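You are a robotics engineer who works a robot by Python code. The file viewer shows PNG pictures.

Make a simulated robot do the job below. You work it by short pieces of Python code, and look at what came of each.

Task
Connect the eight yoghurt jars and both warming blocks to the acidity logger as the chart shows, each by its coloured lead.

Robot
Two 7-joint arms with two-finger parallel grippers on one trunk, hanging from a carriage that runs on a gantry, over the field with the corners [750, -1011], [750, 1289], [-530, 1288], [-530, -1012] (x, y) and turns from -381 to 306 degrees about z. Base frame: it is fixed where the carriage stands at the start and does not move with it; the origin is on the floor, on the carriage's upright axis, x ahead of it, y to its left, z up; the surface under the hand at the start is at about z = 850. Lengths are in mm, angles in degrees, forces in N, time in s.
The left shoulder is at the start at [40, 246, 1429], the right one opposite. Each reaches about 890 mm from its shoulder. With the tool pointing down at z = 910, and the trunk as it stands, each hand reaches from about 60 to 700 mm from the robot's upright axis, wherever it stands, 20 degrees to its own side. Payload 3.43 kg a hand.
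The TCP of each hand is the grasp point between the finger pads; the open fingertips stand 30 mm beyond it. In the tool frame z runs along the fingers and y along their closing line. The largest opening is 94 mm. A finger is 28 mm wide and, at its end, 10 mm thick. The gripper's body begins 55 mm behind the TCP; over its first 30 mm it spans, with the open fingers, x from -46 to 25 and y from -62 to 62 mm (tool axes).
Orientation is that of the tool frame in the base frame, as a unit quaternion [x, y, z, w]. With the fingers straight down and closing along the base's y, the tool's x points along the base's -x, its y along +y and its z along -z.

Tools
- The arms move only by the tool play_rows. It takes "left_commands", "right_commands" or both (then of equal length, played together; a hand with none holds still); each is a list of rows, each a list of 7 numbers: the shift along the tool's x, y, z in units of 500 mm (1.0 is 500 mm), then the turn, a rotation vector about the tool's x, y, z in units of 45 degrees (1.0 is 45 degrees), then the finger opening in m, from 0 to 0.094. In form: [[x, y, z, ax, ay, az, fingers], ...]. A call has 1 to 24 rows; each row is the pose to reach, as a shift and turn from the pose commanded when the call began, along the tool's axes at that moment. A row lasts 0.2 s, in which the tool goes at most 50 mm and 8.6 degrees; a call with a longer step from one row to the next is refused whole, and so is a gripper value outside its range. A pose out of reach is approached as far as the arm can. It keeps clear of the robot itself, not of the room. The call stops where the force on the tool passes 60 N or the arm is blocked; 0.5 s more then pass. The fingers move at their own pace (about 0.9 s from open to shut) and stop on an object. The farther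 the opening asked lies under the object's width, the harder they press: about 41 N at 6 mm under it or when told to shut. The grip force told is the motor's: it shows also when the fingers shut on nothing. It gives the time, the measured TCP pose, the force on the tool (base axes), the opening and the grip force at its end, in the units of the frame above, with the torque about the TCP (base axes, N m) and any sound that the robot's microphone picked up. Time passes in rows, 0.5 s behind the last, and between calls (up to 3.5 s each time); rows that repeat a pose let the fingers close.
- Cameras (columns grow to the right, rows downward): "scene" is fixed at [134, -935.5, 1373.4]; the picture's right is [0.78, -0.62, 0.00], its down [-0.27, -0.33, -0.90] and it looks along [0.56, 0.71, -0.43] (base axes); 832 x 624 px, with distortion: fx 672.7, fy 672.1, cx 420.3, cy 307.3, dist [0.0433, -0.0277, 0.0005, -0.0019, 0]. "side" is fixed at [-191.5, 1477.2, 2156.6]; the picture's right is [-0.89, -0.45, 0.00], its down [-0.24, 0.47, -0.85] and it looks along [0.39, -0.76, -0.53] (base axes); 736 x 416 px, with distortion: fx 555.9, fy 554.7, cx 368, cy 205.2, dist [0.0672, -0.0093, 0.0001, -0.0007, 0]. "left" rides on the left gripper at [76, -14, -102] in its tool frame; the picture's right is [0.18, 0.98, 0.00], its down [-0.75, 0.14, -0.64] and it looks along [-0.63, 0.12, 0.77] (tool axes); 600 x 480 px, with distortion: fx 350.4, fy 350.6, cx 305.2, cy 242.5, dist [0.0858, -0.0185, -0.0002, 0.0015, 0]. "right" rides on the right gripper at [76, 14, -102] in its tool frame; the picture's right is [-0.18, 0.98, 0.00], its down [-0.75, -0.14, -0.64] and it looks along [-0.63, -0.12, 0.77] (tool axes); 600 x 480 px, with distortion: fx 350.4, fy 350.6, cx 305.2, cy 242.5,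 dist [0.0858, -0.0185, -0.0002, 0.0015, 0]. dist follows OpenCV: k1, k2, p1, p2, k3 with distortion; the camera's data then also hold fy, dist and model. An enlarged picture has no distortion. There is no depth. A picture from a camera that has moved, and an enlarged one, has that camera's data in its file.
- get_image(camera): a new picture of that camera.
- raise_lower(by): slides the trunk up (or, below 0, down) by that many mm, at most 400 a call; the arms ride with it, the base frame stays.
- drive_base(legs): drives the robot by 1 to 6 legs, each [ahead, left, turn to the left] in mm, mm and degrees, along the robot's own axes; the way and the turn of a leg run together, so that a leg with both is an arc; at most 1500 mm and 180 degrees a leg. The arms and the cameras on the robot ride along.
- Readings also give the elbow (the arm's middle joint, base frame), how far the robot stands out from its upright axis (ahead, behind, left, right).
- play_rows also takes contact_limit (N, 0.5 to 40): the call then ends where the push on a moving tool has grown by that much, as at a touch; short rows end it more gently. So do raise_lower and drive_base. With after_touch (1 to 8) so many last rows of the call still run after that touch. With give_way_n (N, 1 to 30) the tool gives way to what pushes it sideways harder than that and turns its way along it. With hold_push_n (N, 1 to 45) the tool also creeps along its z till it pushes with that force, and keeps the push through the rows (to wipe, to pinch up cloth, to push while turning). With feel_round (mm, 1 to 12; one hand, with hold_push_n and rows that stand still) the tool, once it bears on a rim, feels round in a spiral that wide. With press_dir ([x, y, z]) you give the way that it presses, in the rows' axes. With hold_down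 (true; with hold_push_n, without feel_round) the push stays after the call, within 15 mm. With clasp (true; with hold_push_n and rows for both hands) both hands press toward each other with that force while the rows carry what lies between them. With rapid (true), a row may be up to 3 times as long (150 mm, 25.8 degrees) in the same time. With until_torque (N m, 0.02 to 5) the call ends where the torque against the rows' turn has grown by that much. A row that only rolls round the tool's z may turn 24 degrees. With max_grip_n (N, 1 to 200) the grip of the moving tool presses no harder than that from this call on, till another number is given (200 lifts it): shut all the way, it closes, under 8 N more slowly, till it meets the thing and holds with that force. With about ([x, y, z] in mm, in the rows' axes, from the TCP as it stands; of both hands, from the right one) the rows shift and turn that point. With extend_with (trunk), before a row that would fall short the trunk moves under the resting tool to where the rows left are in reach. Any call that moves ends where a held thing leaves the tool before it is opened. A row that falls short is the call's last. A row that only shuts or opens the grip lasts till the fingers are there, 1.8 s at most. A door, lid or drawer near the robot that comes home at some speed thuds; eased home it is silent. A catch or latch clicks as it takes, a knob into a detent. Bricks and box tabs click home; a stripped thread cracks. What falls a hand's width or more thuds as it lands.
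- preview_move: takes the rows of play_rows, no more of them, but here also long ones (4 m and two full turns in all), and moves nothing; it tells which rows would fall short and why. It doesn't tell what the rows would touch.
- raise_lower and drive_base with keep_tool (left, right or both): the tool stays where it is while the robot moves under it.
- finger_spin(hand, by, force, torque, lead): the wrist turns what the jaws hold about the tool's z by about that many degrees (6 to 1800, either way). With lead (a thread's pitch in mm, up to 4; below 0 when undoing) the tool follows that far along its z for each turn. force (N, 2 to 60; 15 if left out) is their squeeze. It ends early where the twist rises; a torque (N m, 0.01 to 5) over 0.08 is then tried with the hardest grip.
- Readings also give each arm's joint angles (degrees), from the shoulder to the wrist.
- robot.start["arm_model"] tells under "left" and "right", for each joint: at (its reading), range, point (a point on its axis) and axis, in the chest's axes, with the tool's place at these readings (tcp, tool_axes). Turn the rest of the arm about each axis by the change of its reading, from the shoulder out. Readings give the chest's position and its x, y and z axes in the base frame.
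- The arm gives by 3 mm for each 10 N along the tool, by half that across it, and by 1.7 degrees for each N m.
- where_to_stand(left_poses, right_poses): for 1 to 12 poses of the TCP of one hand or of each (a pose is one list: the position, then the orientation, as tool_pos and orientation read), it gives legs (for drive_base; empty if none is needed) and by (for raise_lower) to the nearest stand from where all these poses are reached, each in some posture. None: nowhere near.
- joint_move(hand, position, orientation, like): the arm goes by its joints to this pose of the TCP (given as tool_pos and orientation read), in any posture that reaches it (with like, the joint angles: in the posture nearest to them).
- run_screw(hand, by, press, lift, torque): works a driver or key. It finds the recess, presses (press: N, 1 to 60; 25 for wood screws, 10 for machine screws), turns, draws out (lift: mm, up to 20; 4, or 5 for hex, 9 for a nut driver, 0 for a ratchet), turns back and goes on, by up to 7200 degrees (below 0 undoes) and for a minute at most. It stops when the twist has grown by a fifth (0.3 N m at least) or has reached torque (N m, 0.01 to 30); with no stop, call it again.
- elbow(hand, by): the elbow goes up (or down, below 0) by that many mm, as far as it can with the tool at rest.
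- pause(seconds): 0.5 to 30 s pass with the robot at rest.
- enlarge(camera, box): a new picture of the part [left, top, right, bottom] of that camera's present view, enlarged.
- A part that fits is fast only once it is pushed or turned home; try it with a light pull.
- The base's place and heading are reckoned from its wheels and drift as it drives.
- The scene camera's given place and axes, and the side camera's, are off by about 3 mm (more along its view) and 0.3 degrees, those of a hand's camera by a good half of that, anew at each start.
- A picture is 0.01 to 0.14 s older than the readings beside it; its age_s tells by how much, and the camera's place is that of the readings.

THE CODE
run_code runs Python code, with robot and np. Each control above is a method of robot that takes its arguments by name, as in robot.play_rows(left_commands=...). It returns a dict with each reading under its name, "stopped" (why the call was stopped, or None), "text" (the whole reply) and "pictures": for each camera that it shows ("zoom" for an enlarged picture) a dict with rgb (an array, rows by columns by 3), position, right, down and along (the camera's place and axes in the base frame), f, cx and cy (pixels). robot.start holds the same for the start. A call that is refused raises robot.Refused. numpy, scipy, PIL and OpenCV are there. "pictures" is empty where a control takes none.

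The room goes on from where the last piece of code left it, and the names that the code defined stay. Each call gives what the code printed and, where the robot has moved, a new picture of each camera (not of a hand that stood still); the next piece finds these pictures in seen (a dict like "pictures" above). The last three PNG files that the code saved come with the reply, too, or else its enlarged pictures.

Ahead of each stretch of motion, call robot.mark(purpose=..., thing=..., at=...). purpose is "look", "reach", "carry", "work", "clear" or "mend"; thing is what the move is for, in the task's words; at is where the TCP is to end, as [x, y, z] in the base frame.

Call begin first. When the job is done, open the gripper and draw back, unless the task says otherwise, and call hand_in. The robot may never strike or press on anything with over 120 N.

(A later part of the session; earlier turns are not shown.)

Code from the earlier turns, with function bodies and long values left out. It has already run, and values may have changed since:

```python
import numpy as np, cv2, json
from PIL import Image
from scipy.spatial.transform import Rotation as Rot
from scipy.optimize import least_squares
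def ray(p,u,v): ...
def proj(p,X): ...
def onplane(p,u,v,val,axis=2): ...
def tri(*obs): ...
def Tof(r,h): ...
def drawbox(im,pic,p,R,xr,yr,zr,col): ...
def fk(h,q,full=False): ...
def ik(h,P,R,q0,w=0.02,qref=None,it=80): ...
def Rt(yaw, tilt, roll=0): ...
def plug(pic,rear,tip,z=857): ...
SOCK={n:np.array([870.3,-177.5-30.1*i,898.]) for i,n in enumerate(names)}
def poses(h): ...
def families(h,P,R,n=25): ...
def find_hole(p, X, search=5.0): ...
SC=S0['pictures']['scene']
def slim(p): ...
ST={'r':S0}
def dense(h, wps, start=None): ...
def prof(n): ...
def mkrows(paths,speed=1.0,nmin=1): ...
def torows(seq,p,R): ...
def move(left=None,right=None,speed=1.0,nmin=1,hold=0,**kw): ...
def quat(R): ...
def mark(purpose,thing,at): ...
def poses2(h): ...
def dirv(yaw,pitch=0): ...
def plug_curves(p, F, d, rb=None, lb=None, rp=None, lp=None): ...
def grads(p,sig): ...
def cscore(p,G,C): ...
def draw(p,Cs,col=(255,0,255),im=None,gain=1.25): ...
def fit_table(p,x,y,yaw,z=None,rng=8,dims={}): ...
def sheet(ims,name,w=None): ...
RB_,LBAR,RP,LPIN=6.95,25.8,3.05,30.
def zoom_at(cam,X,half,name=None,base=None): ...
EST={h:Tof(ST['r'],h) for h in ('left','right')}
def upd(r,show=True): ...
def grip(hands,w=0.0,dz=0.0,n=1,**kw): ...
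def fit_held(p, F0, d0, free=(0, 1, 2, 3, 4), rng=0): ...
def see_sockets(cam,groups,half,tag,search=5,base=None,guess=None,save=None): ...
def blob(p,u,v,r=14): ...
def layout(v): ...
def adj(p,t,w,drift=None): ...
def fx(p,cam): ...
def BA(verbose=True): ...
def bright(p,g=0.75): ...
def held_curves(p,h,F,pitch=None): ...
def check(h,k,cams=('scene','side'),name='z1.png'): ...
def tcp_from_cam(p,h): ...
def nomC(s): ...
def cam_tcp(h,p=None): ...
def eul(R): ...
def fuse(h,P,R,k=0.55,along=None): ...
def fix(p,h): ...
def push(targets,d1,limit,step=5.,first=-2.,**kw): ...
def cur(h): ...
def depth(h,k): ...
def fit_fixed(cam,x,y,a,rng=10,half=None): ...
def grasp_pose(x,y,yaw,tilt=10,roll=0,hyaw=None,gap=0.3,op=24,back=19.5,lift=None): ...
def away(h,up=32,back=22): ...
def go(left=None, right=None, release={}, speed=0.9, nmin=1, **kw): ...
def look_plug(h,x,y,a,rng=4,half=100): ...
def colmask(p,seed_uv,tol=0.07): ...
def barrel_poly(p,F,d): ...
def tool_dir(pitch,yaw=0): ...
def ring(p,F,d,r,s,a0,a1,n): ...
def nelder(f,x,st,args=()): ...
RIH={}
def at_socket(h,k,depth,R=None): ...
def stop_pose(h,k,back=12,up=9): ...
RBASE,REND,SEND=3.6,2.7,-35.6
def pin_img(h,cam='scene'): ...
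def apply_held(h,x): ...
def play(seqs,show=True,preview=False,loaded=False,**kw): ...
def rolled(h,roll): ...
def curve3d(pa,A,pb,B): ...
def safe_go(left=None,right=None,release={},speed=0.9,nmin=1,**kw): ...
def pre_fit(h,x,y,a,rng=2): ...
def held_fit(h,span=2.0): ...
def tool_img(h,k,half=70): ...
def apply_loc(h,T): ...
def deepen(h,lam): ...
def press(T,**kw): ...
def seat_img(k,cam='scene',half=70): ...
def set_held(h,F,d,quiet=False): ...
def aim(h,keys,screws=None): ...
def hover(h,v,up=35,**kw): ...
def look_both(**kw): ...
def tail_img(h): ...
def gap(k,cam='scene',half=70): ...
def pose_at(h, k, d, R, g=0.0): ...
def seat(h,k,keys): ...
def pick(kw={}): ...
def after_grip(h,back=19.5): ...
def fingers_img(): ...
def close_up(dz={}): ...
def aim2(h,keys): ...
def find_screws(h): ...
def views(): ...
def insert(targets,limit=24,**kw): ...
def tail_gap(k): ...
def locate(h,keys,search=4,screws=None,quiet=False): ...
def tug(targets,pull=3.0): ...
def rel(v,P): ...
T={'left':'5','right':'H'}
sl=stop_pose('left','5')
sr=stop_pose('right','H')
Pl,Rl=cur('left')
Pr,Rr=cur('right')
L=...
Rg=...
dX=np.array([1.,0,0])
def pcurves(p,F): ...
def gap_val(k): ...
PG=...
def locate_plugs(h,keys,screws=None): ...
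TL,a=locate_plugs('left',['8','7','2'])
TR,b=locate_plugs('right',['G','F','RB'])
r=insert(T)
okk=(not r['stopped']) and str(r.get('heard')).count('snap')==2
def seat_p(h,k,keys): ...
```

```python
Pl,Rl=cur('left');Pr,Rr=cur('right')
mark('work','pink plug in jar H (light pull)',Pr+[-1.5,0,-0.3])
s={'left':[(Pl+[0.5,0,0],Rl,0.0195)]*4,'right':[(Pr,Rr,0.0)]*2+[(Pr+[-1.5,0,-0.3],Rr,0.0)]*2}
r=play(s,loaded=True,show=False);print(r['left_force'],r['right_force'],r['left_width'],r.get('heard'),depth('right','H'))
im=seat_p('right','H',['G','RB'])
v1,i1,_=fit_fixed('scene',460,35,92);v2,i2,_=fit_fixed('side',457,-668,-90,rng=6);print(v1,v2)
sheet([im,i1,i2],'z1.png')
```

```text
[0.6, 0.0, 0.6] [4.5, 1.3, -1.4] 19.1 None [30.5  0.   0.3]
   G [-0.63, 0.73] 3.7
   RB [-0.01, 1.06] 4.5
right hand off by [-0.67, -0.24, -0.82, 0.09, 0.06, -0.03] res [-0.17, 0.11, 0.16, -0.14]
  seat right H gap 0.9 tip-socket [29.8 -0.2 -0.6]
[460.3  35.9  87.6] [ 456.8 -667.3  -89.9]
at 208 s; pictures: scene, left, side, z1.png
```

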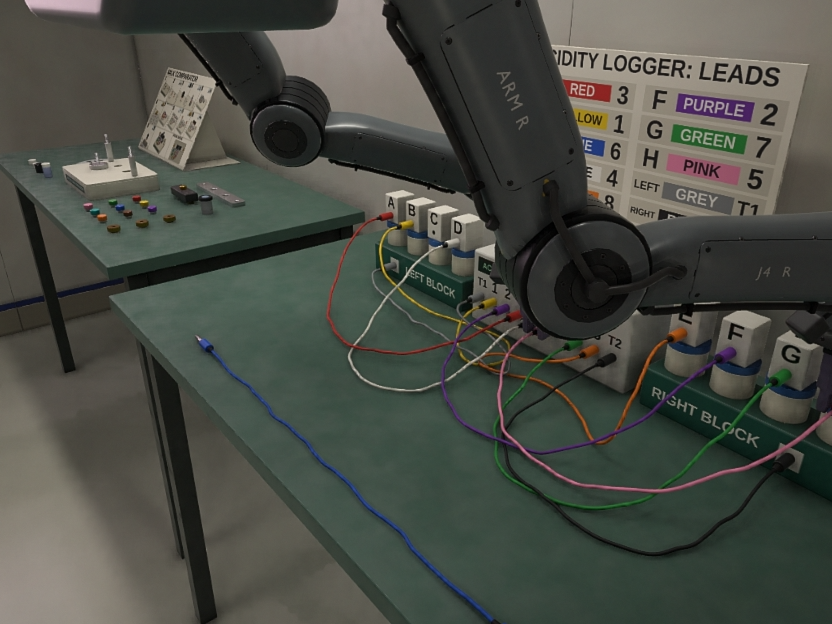

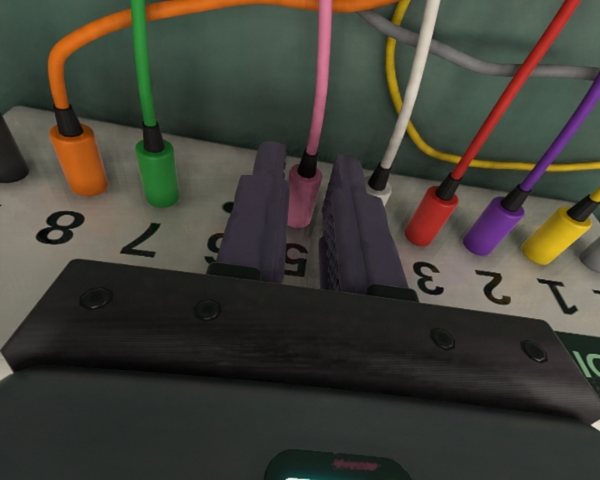

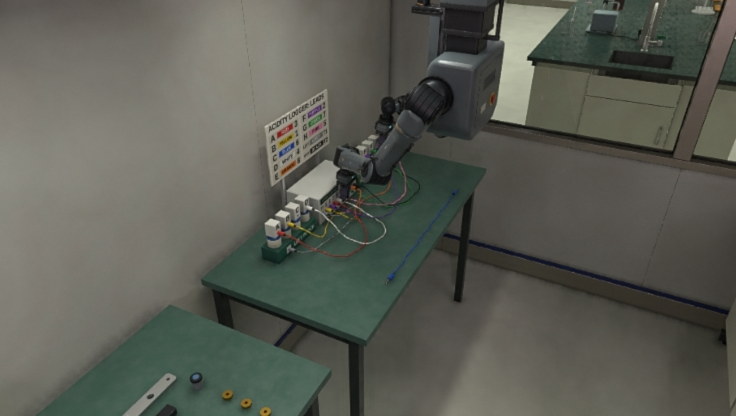

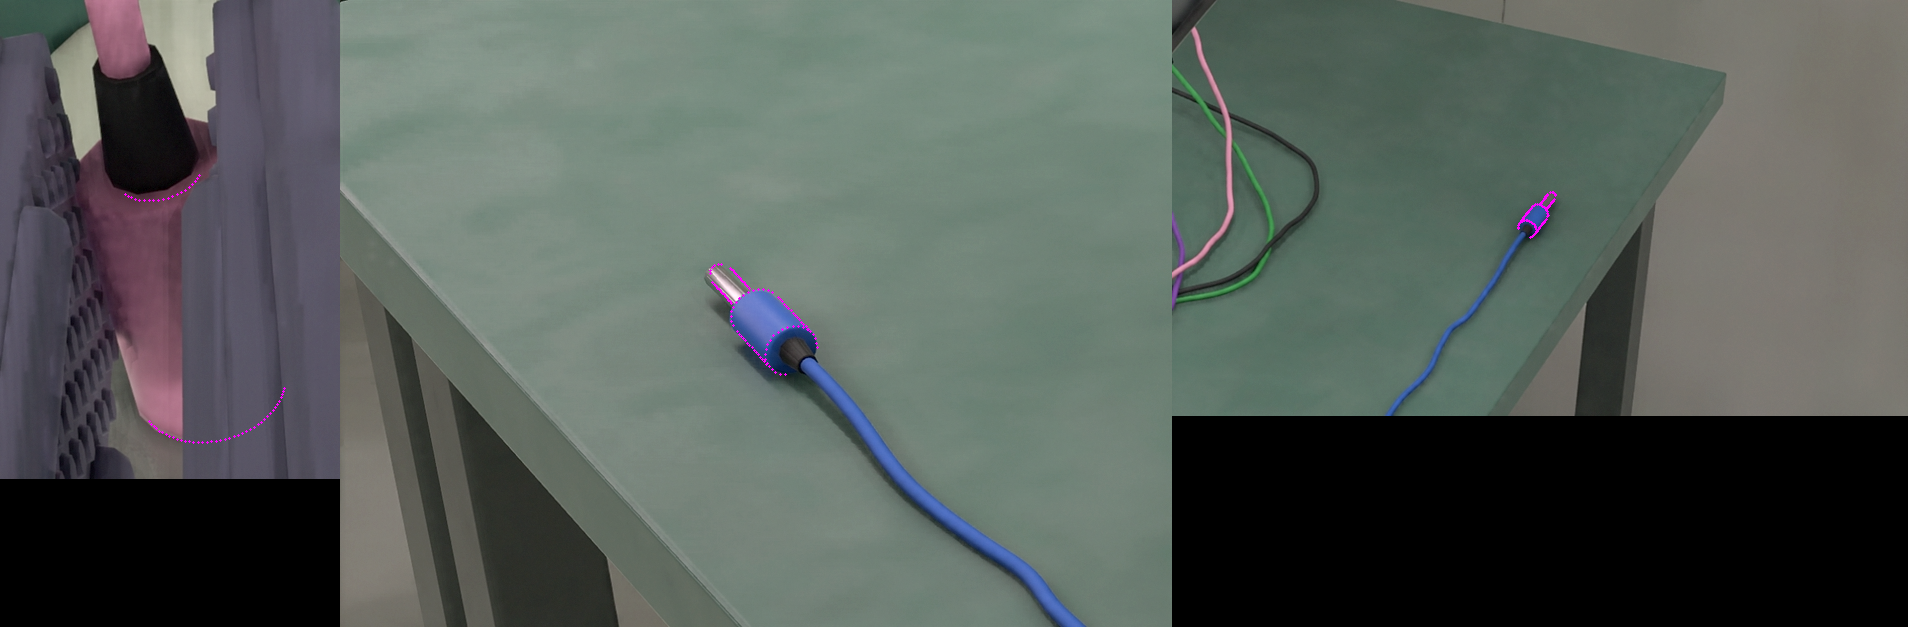

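```python
Pr,Rr=cur('right')
mark('work','pink plug in jar H',Pr+[5,0,1.2])
r=play({'right':[(Pr+[2.5,0,0.6],Rr,0.0),(Pr+[5.5,0,1.4],Rr,0.0),(Pr+[5.5,0,1.4],Rr,0.0),(Pr+[2.2,0,0.5],Rr,0.0)]},loaded=True,show=False,contact_limit=16)
print(r['right_force'],r['stopped'],r.get('heard'))
Image.fromarray(seat_p('right','H',['G','RB'])).save('z1.png')
```

```text
[2.3, 1.0, -3.1] None None
   G [-0.78, 0.2] 3.8
   RB [-0.33, 0.39] 4.5
right hand off by [-0.1, -0.5, -0.65, 0.06, 0.03, -0.02] res [-0.13, 0.07, 0.12, -0.08]
  seat right H gap 0.6 tip-socket [30.2 -0.1 -1. ]
at 209 s; pictures: scene, side, z1.png
```

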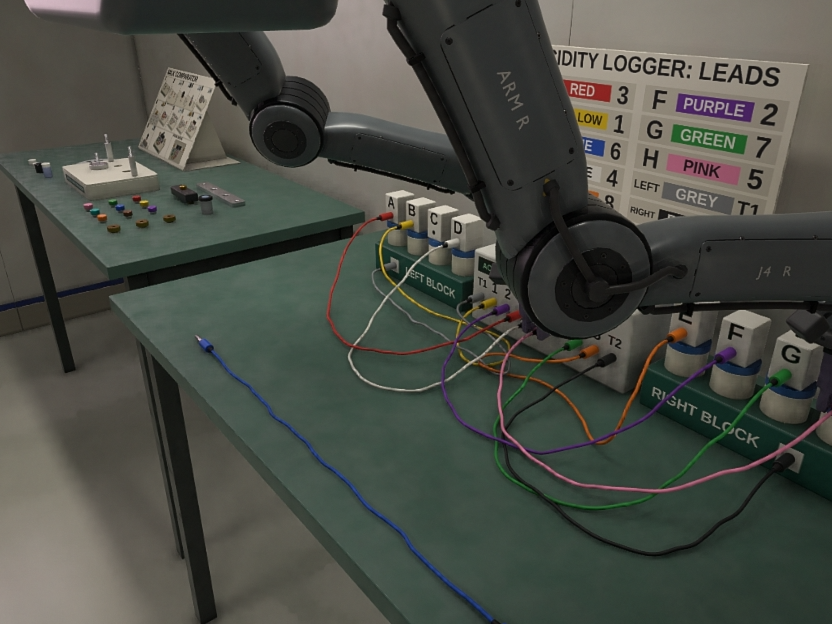

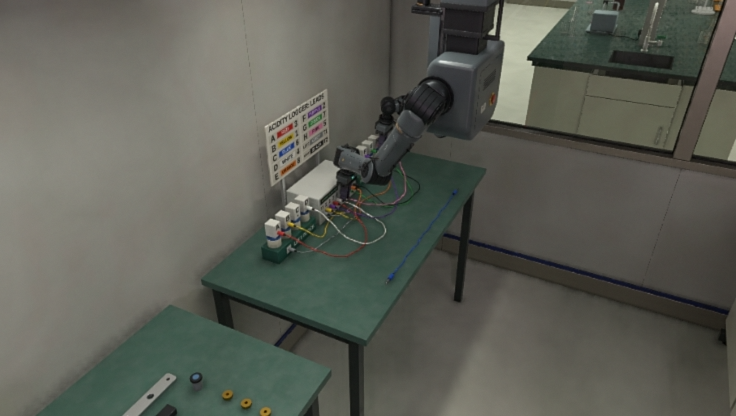

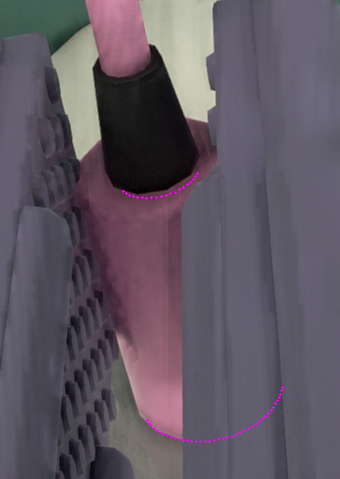

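```python
PLUG={'left':np.array([461.,37,89.]),'right':np.array([457.,-667,-90.])}
hl=hover('left',PLUG['left'],up=26,tilt=8);hr=hover('right',PLUG['right'],up=26,tilt=8)
mark('reach','blue lead',hl[0])
L=away('left',38,22)+[(np.array([725,-235,982.]),Rt(22,8)),(np.array([580,-70,952.]),Rt(60,8)),(np.array([480,3,922.]),Rt(85,8)),(*hl,0.026)]
Rg=away('right',26,22)+[(np.array([730,-725,1003.]),Rt(-25,8)),(np.array([580,-685,952.]),Rt(-62,8)),(np.array([478,-650,921.]),Rt(-86,8)),(*hr,0.026)]
r=safe_go(left=L,right=Rg,release={'right':0.022})
if r is not None:
    look_both(rng=6)
```

```text
t=214.3 stopped=None
 left: [459.1  13.8 908. ] yaw 89.1 roll -0.1 tilt 7.9 F [0.4, -0.8, -0.8] T [0.01, -0.03, 0.0] w 26.3 g 0.1 q [-53, 34, -7, 118, -16, -63, 135]
 right: [ 457.3 -645.5  908.8] yaw -90.1 roll -0.1 tilt 7.7 F [0.6, -0.5, -0.2] T [0.0, 0.01, -0.04] w 26.5 g 0.1 q [-54, 10, 5, 119, -5, -65, 99] 
   left measured-aim [-0.7 -0.3  0.9]
   right measured-aim [ 1.2 -0.7  0.8]
left plug [461.2  36.7  88.4] was [461.  37.  89.]
right plug [ 456.7 -667.5  -90.3] was [ 457. -667.  -90.]
at 214 s; pictures: scene, right, left, side, z1.png
```

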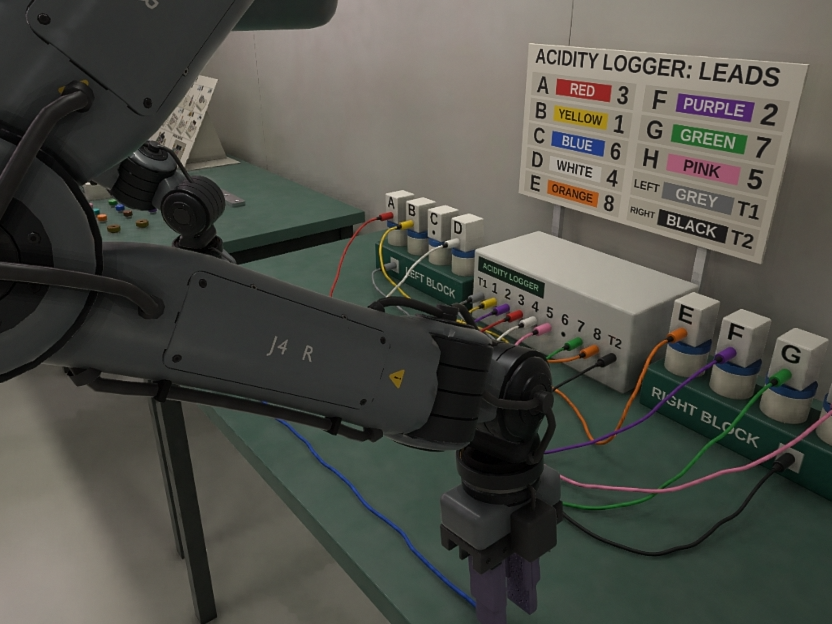

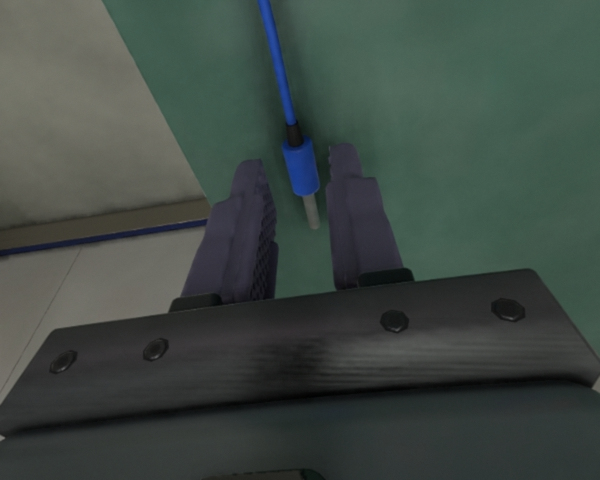

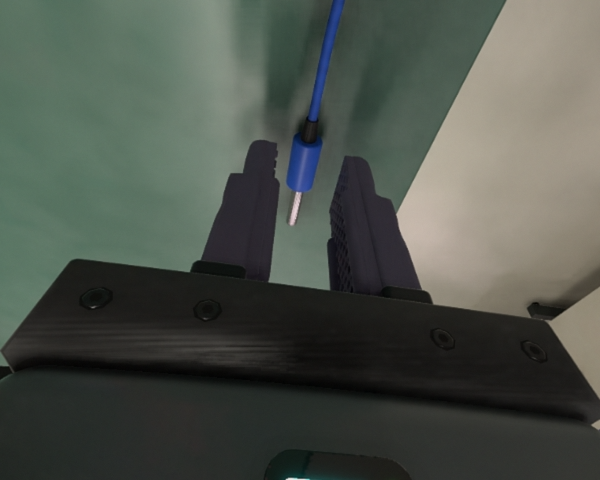

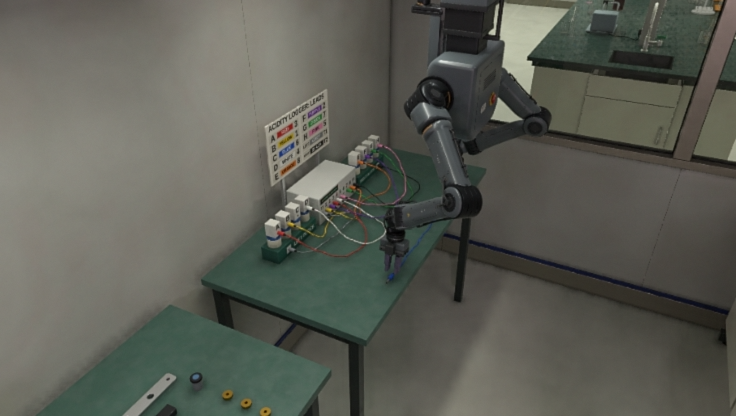

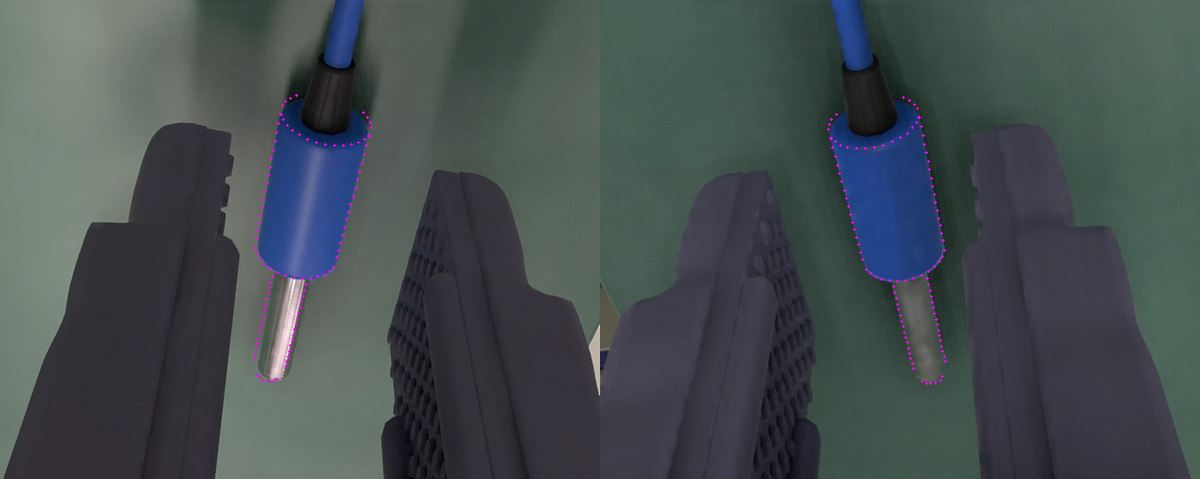

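```python
for k in ['5','4','3','2','1','T1','B','D','LB','A']:
    PG[k],s=gap_val(k);print(k,np.round(PG[k],2).tolist(),round(s,1))
mark('reach','blue lead',grasp_pose(*PLUG['left'],tilt=8,gap=0,back=20)[0])
if pick(): print(close_up())
```

```text
5 [0.62, 0.23, 0.31] 6.4
4 [0.38, 0.04, 0.13] 7.3
3 [0.25, -0.04, -0.03] 6.2
2 [-0.18, -0.04, -0.04] 5.8
1 [-0.14, -0.02, -0.03] 7.4
T1 [-0.25, 0.0, -0.01] 5.7
B [0.64, -0.1, -0.22] 7.2
D [-0.24, -0.06, -0.08] 7.5
LB [-0.36, -0.02, -0.02] 6.3
A [-0.34, -0.04, -0.1] 7.6
t=216.1 stopped=None
 left: [460.2  14.1 881.5] yaw 88.6 roll 0.0 tilt 8.0 F [-0.6, -0.2, 1.0] T [0.05, 0.01, -0.01] w 26.4 g 0.4 q [-49, 35, -11, 113, -12, -60, 133]
 right: [ 457.  -644.2  882.2] yaw -90.1 roll -0.1 tilt 7.7 F [-1.0, -0.2, 0.6] T [0.0, 0.0, 0.0] w 26.5 g 0.1 q [-52, 10, 3, 113, -2, -62, 98] 
   left measured-aim [0.9 0.9 0. ]
   right measured-aim [0.3 0.2 0.4]
widths {'left': (12.2, [-0.7, 0.2, 3.2]), 'right': (12.4, [0.0, 0.0, 0.7])}
left held shift -0.51 pitch -0.19
left tip [-50.    0.1  32.7] pitch 7.9
left tip [-49.9   0.1  32.6] pitch 7.9
right held shift 0.99 pitch -1.66
right tip [-51.3   0.   33.1] pitch 7.8
right tip [-51.1   0.   32.8] pitch 7.8
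True
at 217 s; pictures: scene, right, left, side, z1.png
```

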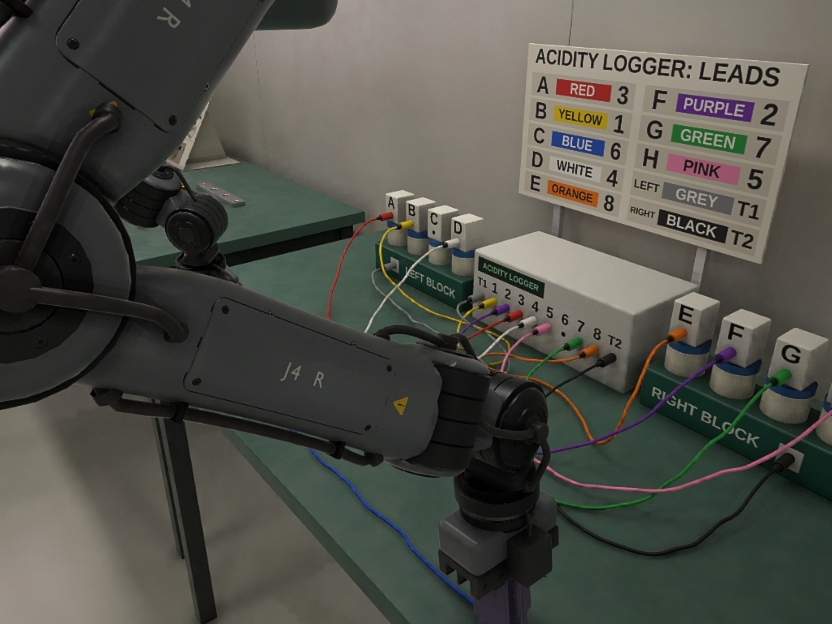

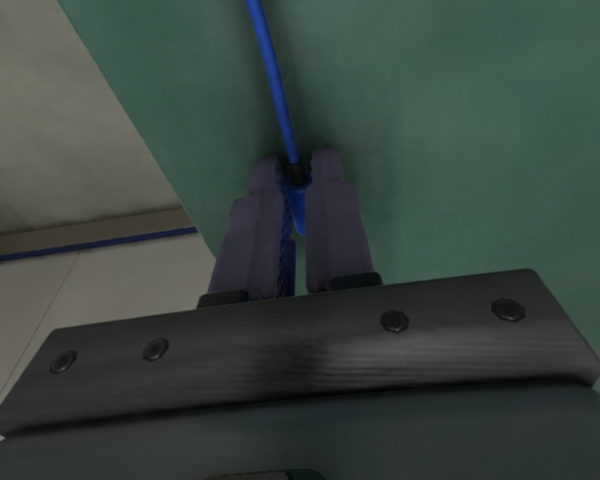

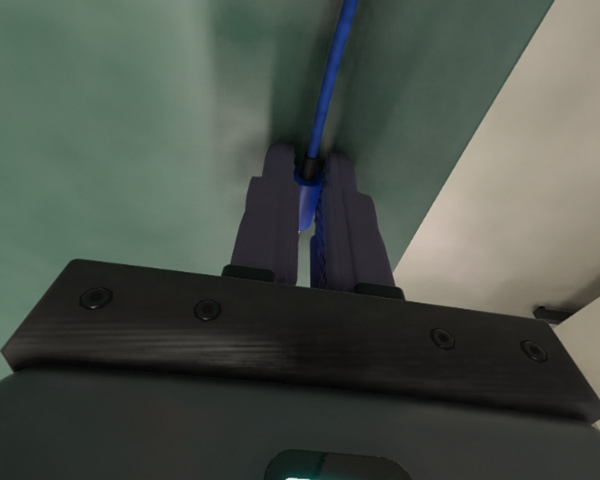

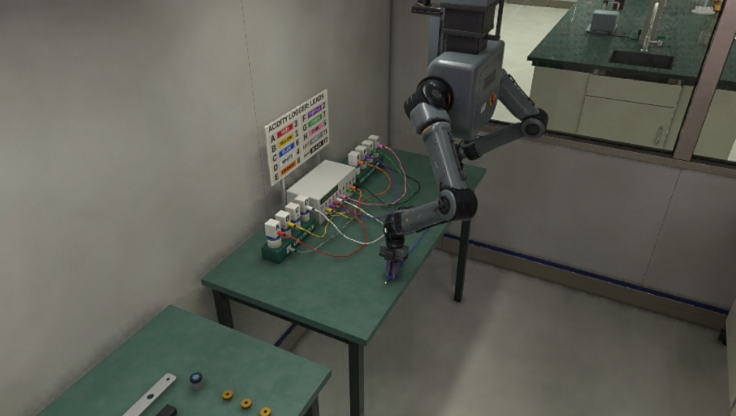

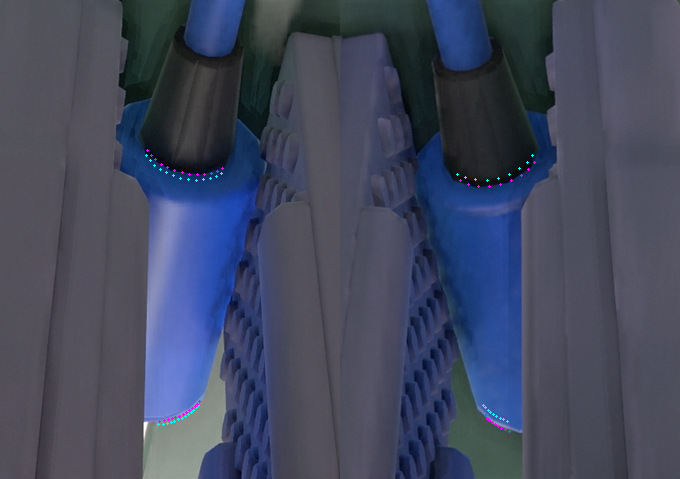

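```python
T={'left':'C','right':'6'}
sl=stop_pose('left','C');sr=stop_pose('right','6')
mark('carry','blue lead to jar C and socket 6',sl[0])
Pl,Rl=cur('left');Pr,Rr=cur('right')
L=[(Pl+[7,-1,20],Rl),(np.array([560,8,948.]),Rt(66,8)),(np.array([690,-10,1000.]),Rt(26,8)),(sl[0]+[-35,2,4],Rt(3,8)),sl]
Rg=[(Pr+[7,2,20],Rr),(np.array([552,-595,945.]),Rt(-66,8)),(np.array([675,-445,978.]),Rt(-28,8)),(sr[0]+[-38,-8,22],Rt(-4,8)),sr]
r=safe_go(left=L,right=Rg,speed=0.8)
if r is not None:
    IM={'left':aim2('left',[]),'right':aim2('right',[])}
    TL,a=locate_plugs('left',['B','D','LB']);TR,b=locate_plugs('right',['4','3','8'])
    Image.fromarray(np.vstack([a,b])).save('z1.png');views()
```

```text
t=220.9 stopped=None
 left: [ 823.2  -24.4 1004.5] yaw -0.2 roll -0.1 tilt 7.8 F [-0.3, -0.3, 0.9] T [-0.04, 0.02, -0.03] w 12.1 g 41.3 q [8, -4, 23, 93, -65, -94, 42]
 right: [ 800.7 -359.8  933.3] yaw -0.1 roll 0.1 tilt 7.8 F [0.0, -1.0, -0.9] T [-0.01, -0.04, -0.03] w 12.4 g 41.2 q [11, 3, -32, 80, -26, -80, 57] 
   left measured-aim [0.4 0.  0.5]
   right measured-aim [-1.1 -3.2 -1.7]
left screws shifted by [0.9, -0.05] contrast 3.3
left seen [] hand off by [0.7, -0.5, 0.03, 0.01, 0.01, 0.0]
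left held shift -0.2 pitch 1.17
right screws shifted by [3.33, 0.89] contrast 1.82
right no socket seen
right held shift -0.03 pitch -0.3
   B [-0.28, 0.04] 4.8
   D [0.05, 0.39] 5.0
   LB [-0.22, 0.13] 3.9
left hand off by [-0.02, -0.14, -0.35, 0.03, 0.01, -0.02] res [-0.05, 0.09, 0.03, -0.06, 0.01, -0.03]
   4 [-1.89, 0.91] 5.1
   3 [-1.74, 0.49] 3.9
   8 [-0.9, 1.87] 2.5
right hand off by [-0.95, -1.58, -0.9, 0.02, 0.01, -0.03] res [-0.09, -0.11, 0.05, 0.11, -0.03, -0.04]
at 221 s; pictures: scene, right, left, side, z1.png, z2.png
```

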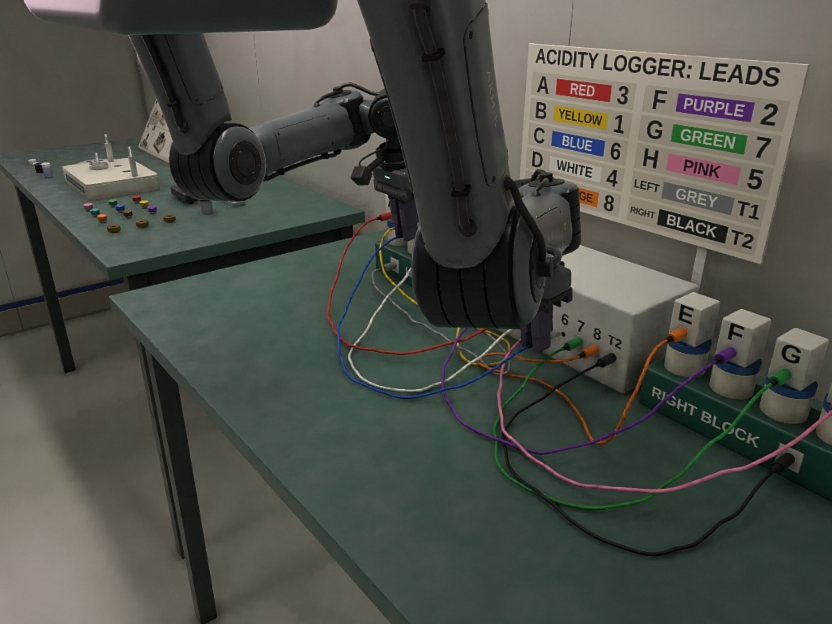

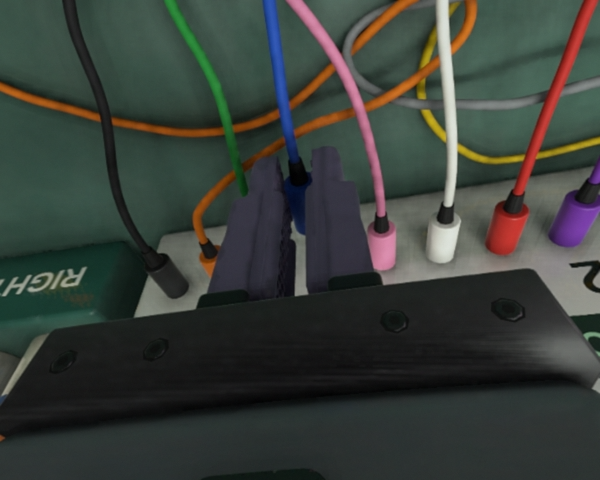

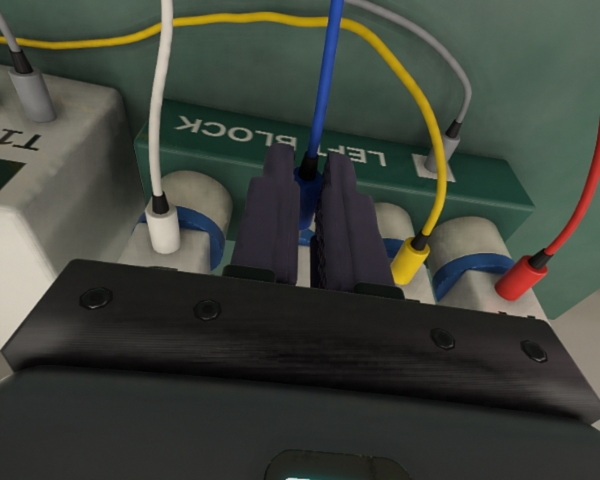

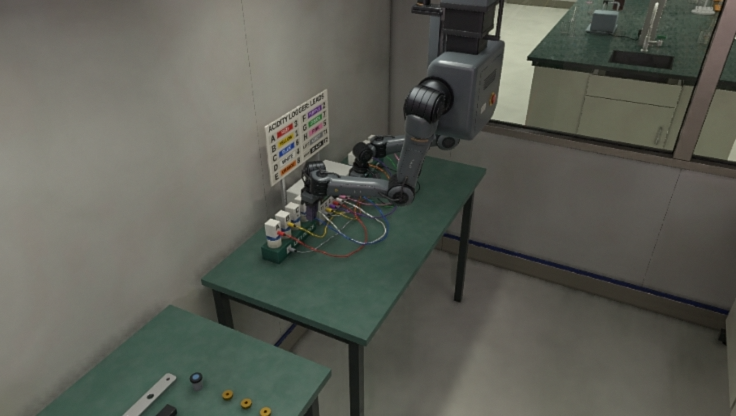

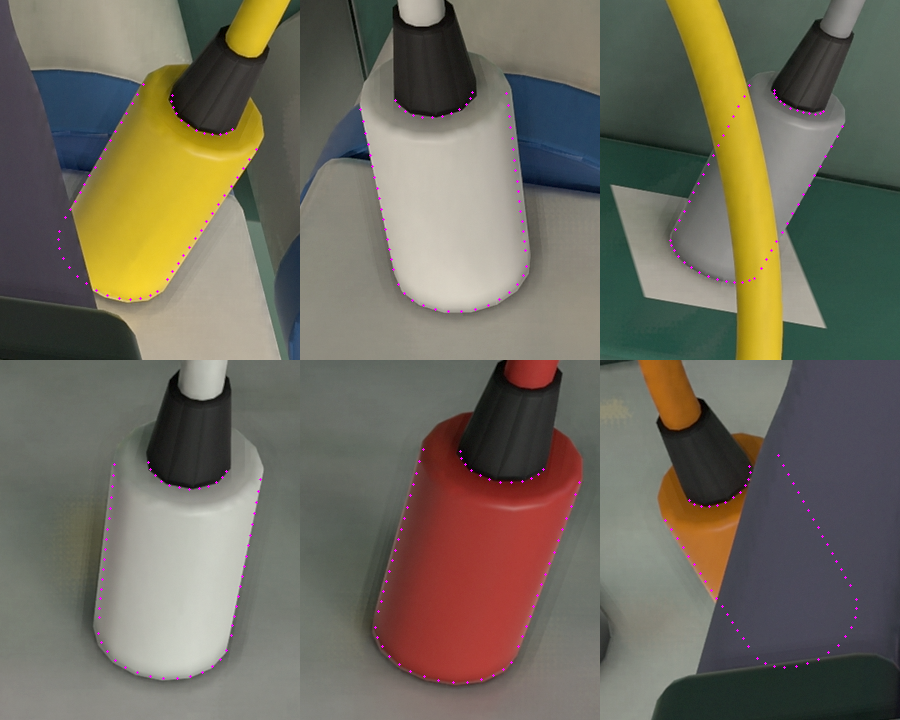

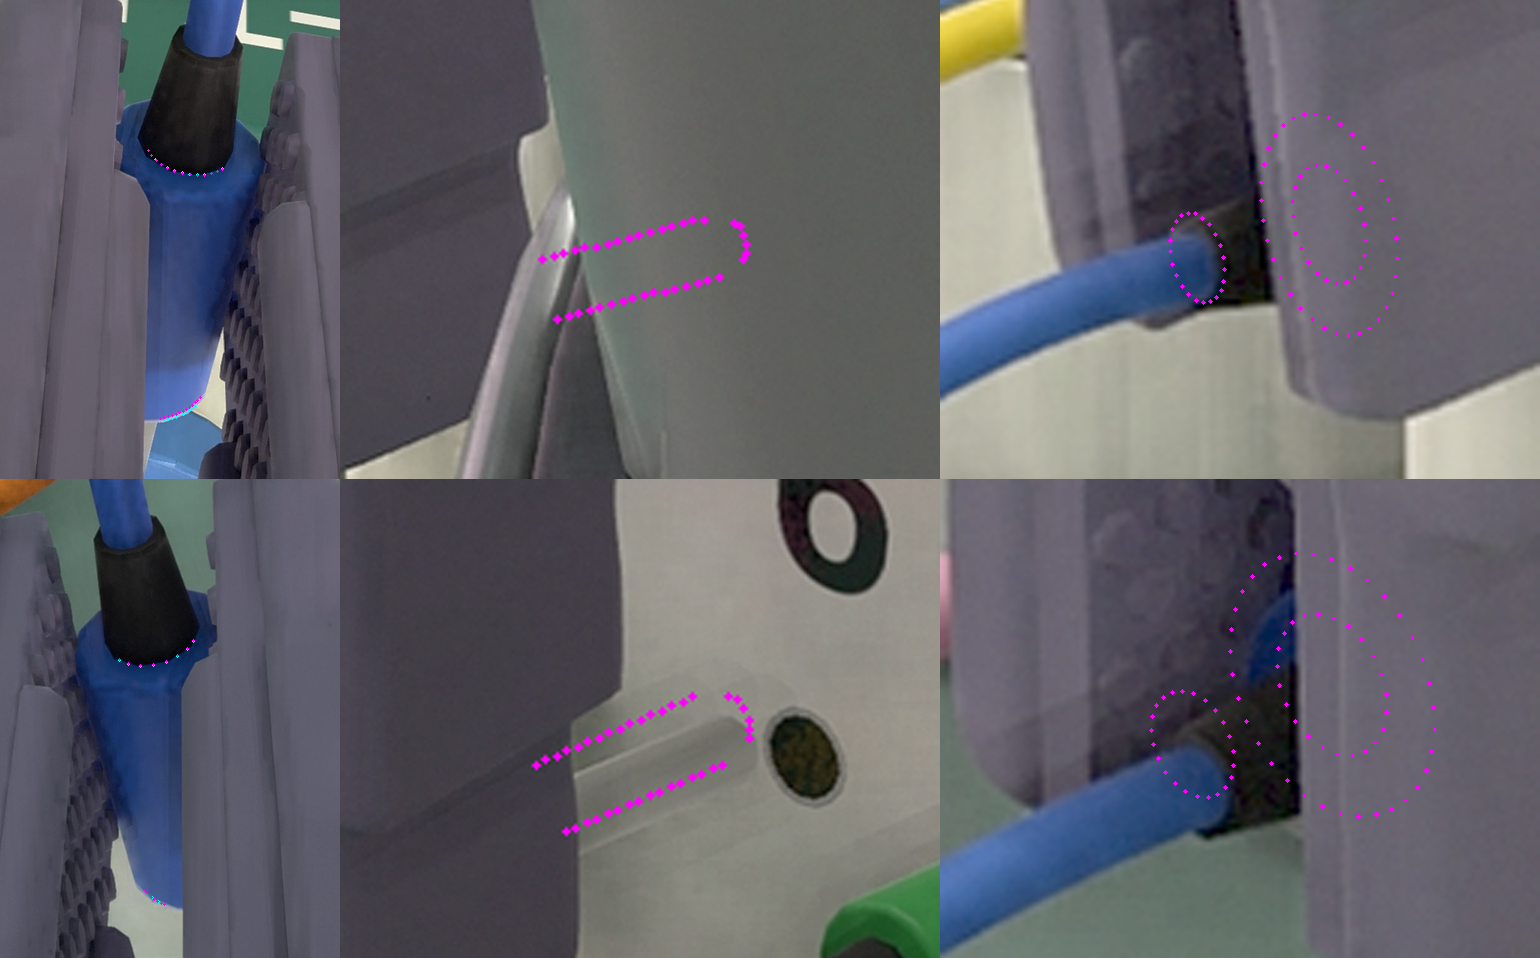

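```python
apply_loc('left',TL);apply_loc('right',TR)
TR,b=locate_plugs('right',['4','3','5']);apply_loc('right',TR)
TR,b=locate_plugs('right',['4','3','T2']);apply_loc('right',TR)
views();print(depth('right','6'),depth('left','C'));print(ST['r']['text'][:1500])
```

```text
4 [-0.11, 0.09] 5.2
   3 [0.11, -0.09] 3.9
   5 [0.34, 0.02] 4.9
right hand off by [0.36, 0.23, -0.31, 0.01, 0.0, -0.01] res [-0.23, -0.11, 0.07, 0.11, 0.17, -0.01]
   4 [-0.2, 0.07] 5.3
   3 [0.03, -0.07] 4.0
   T2 [0.14, -0.07] 3.9
right hand off by [0.17, -0.01, -0.16, 0.02, 0.0, 0.01] res [-0.16, -0.1, 0.11, 0.08, 0.04, 0.01]
[-13.   -3.2   6.8] [-11.1  -0.8   9. ]
time_s: 220.9
left_tool_pos: [823.2, -24.4, 1004.5]
left_orientation: [0.002, 0.998, -0.001, 0.068]
left_force: [-0.3, -0.3, 0.9]
left_wrist_torque: [-0.04, 0.02, -0.03]
left_width: 12.1
left_grasp_force: 41.3
left_joint angles: [7.8, -3.8, 22.9, 93.1, -64.7, -93.8, 41.9]
left_elbow: [478.2, -78.2, 1167.5]
right_tool_pos: [800.7, -359.8, 933.3]
right_orientation: [0.001, 0.998, 0.001, 0.068]
right_force: [0.0, -1.0, -0.9]
right_wrist_torque: [-0.01, -0.04, -0.03]
right_width: 12.4
right_grasp_force: 41.2
right_joint angles: [10.8, 3.2, -32.4, 80.3, -25.7, -79.9, 57.3]
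right_elbow: [489.0, -564.1, 1170.0]
left joints allow a turn about the tool's z of: [230.0, -240.0]
right joints allow a turn about the tool's z of: [150.0, -350.0]
trunk travel left (down, up): [-653.0, 128.0]
robot x, y, heading: [360.1, -315.3, -0.6]
stands out: [497.0, 94.0, 400.0, 321.0]
chest position: [360.0, -316.2, 1499.4]
chest axes: [[1.0, -0.0076, 0.0], [0.0076, 1.0, 0.0], [0.0, 0.0, 1.0]]
at 221 s; pictures: z2.png
```

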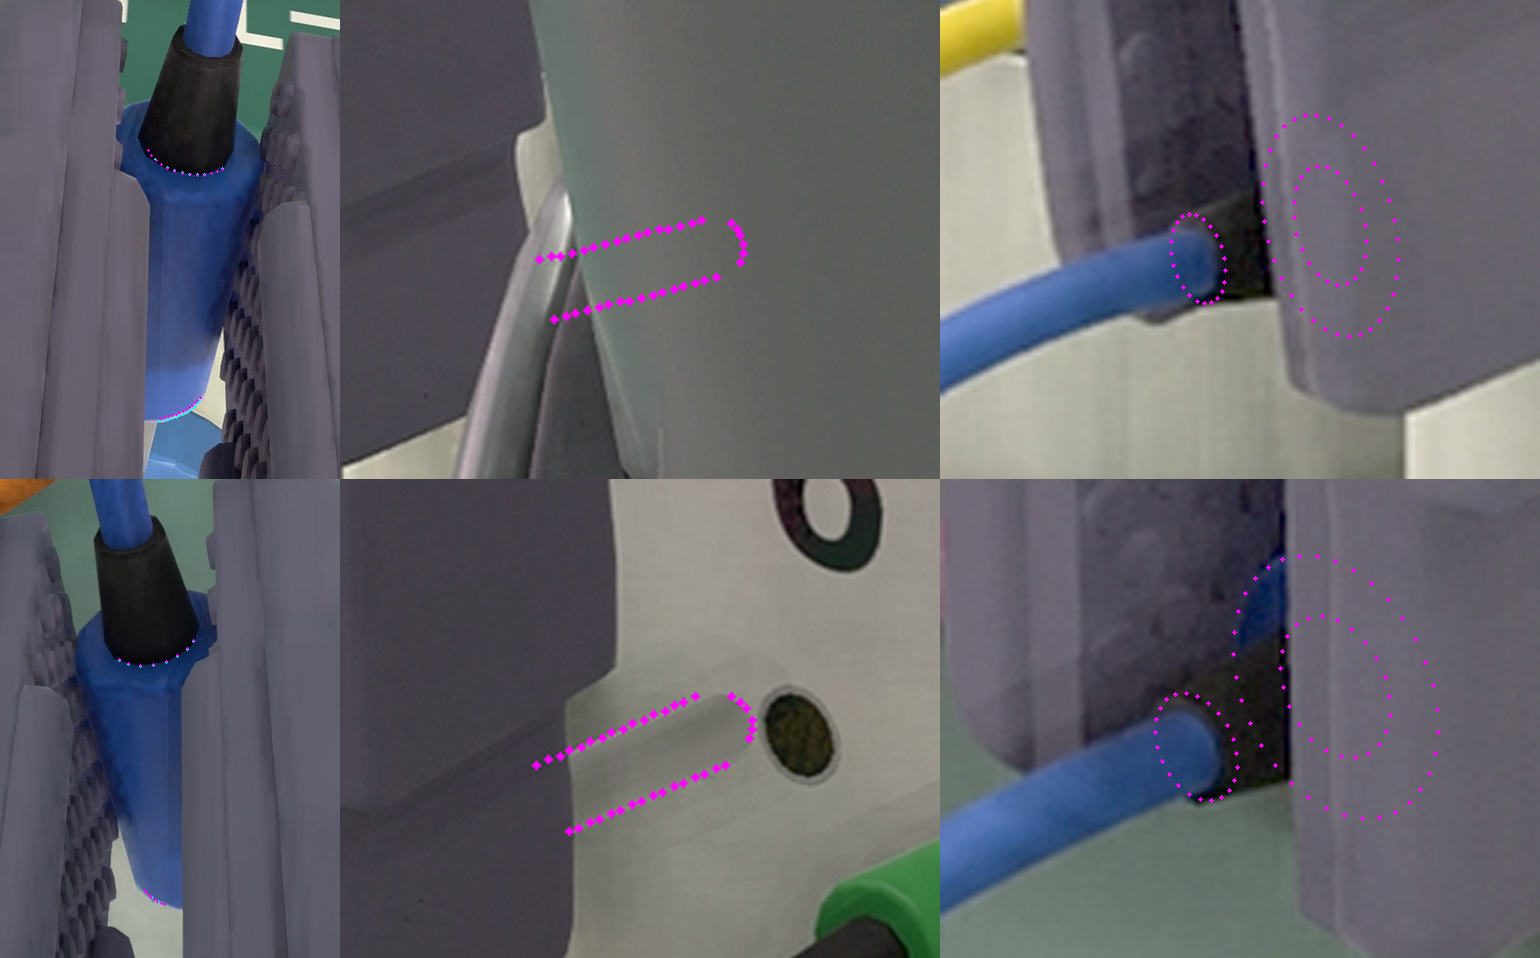

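```python
mark('carry','blue plugs to jar C and socket 6',at_socket('left','C',-4))
s={}
for h,k in T.items():
    P,R=cur(h);s[h]=[((P+at_socket(h,k,-8))/2+[0,0,-1.5],RIH[h],0.0),(at_socket(h,k,-7),RIH[h],0.0),(at_socket(h,k,-4),RIH[h],0.0)]
r=play(s,contact_limit=10)
TL,a=locate_plugs('left',['B','D','LB']);TR,b=locate_plugs('right',['4','3','T2'])
apply_loc('left',TL);apply_loc('right',TR)
print(depth('left','C'),depth('right','6'));views()
```

```text
t=222.1 stopped=None
 left: [828.7 -24.8 995.8] yaw -0.1 roll -0.1 tilt 7.8 F [0.4, 0.1, -0.5] T [-0.01, 0.01, 0.04] w 12.1 g 41.2 q [8, -1, 20, 90, -63, -91, 43]
 right: [ 810.6 -355.8  926.3] yaw -0.0 roll -0.3 tilt 7.7 F [0.2, -0.2, -0.5] T [0.0, 0.02, 0.0] w 12.4 g 41.3 q [13, 3, -33, 76, -28, -79, 60] 
   left measured-aim [-1.   0.2  0.2]
   right measured-aim [0.6 1.5 1. ]
   B [-0.13, -0.37] 5.3
   D [-0.01, -0.04] 5.2
   LB [-0.24, 0.55] 3.1
left hand off by [-0.01, -0.18, 0.04, -0.0, 0.14, 0.07] res [-0.23, 0.34, 0.15, 0.02, 0.07, -0.34]
   4 [0.13, -0.17] 5.1
   3 [0.4, -0.29] 3.8
   T2 [-0.08, -0.34] 3.7
right hand off by [0.13, 0.15, 0.31, 0.01, -0.0, 0.01] res [-0.13, -0.12, 0.1, 0.1, 0.02, 0.02]
[-4.6 -0.2  0.1] [-3.6  0.9  0.9]
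at 222 s; pictures: scene, right, left, side, z2.png
```

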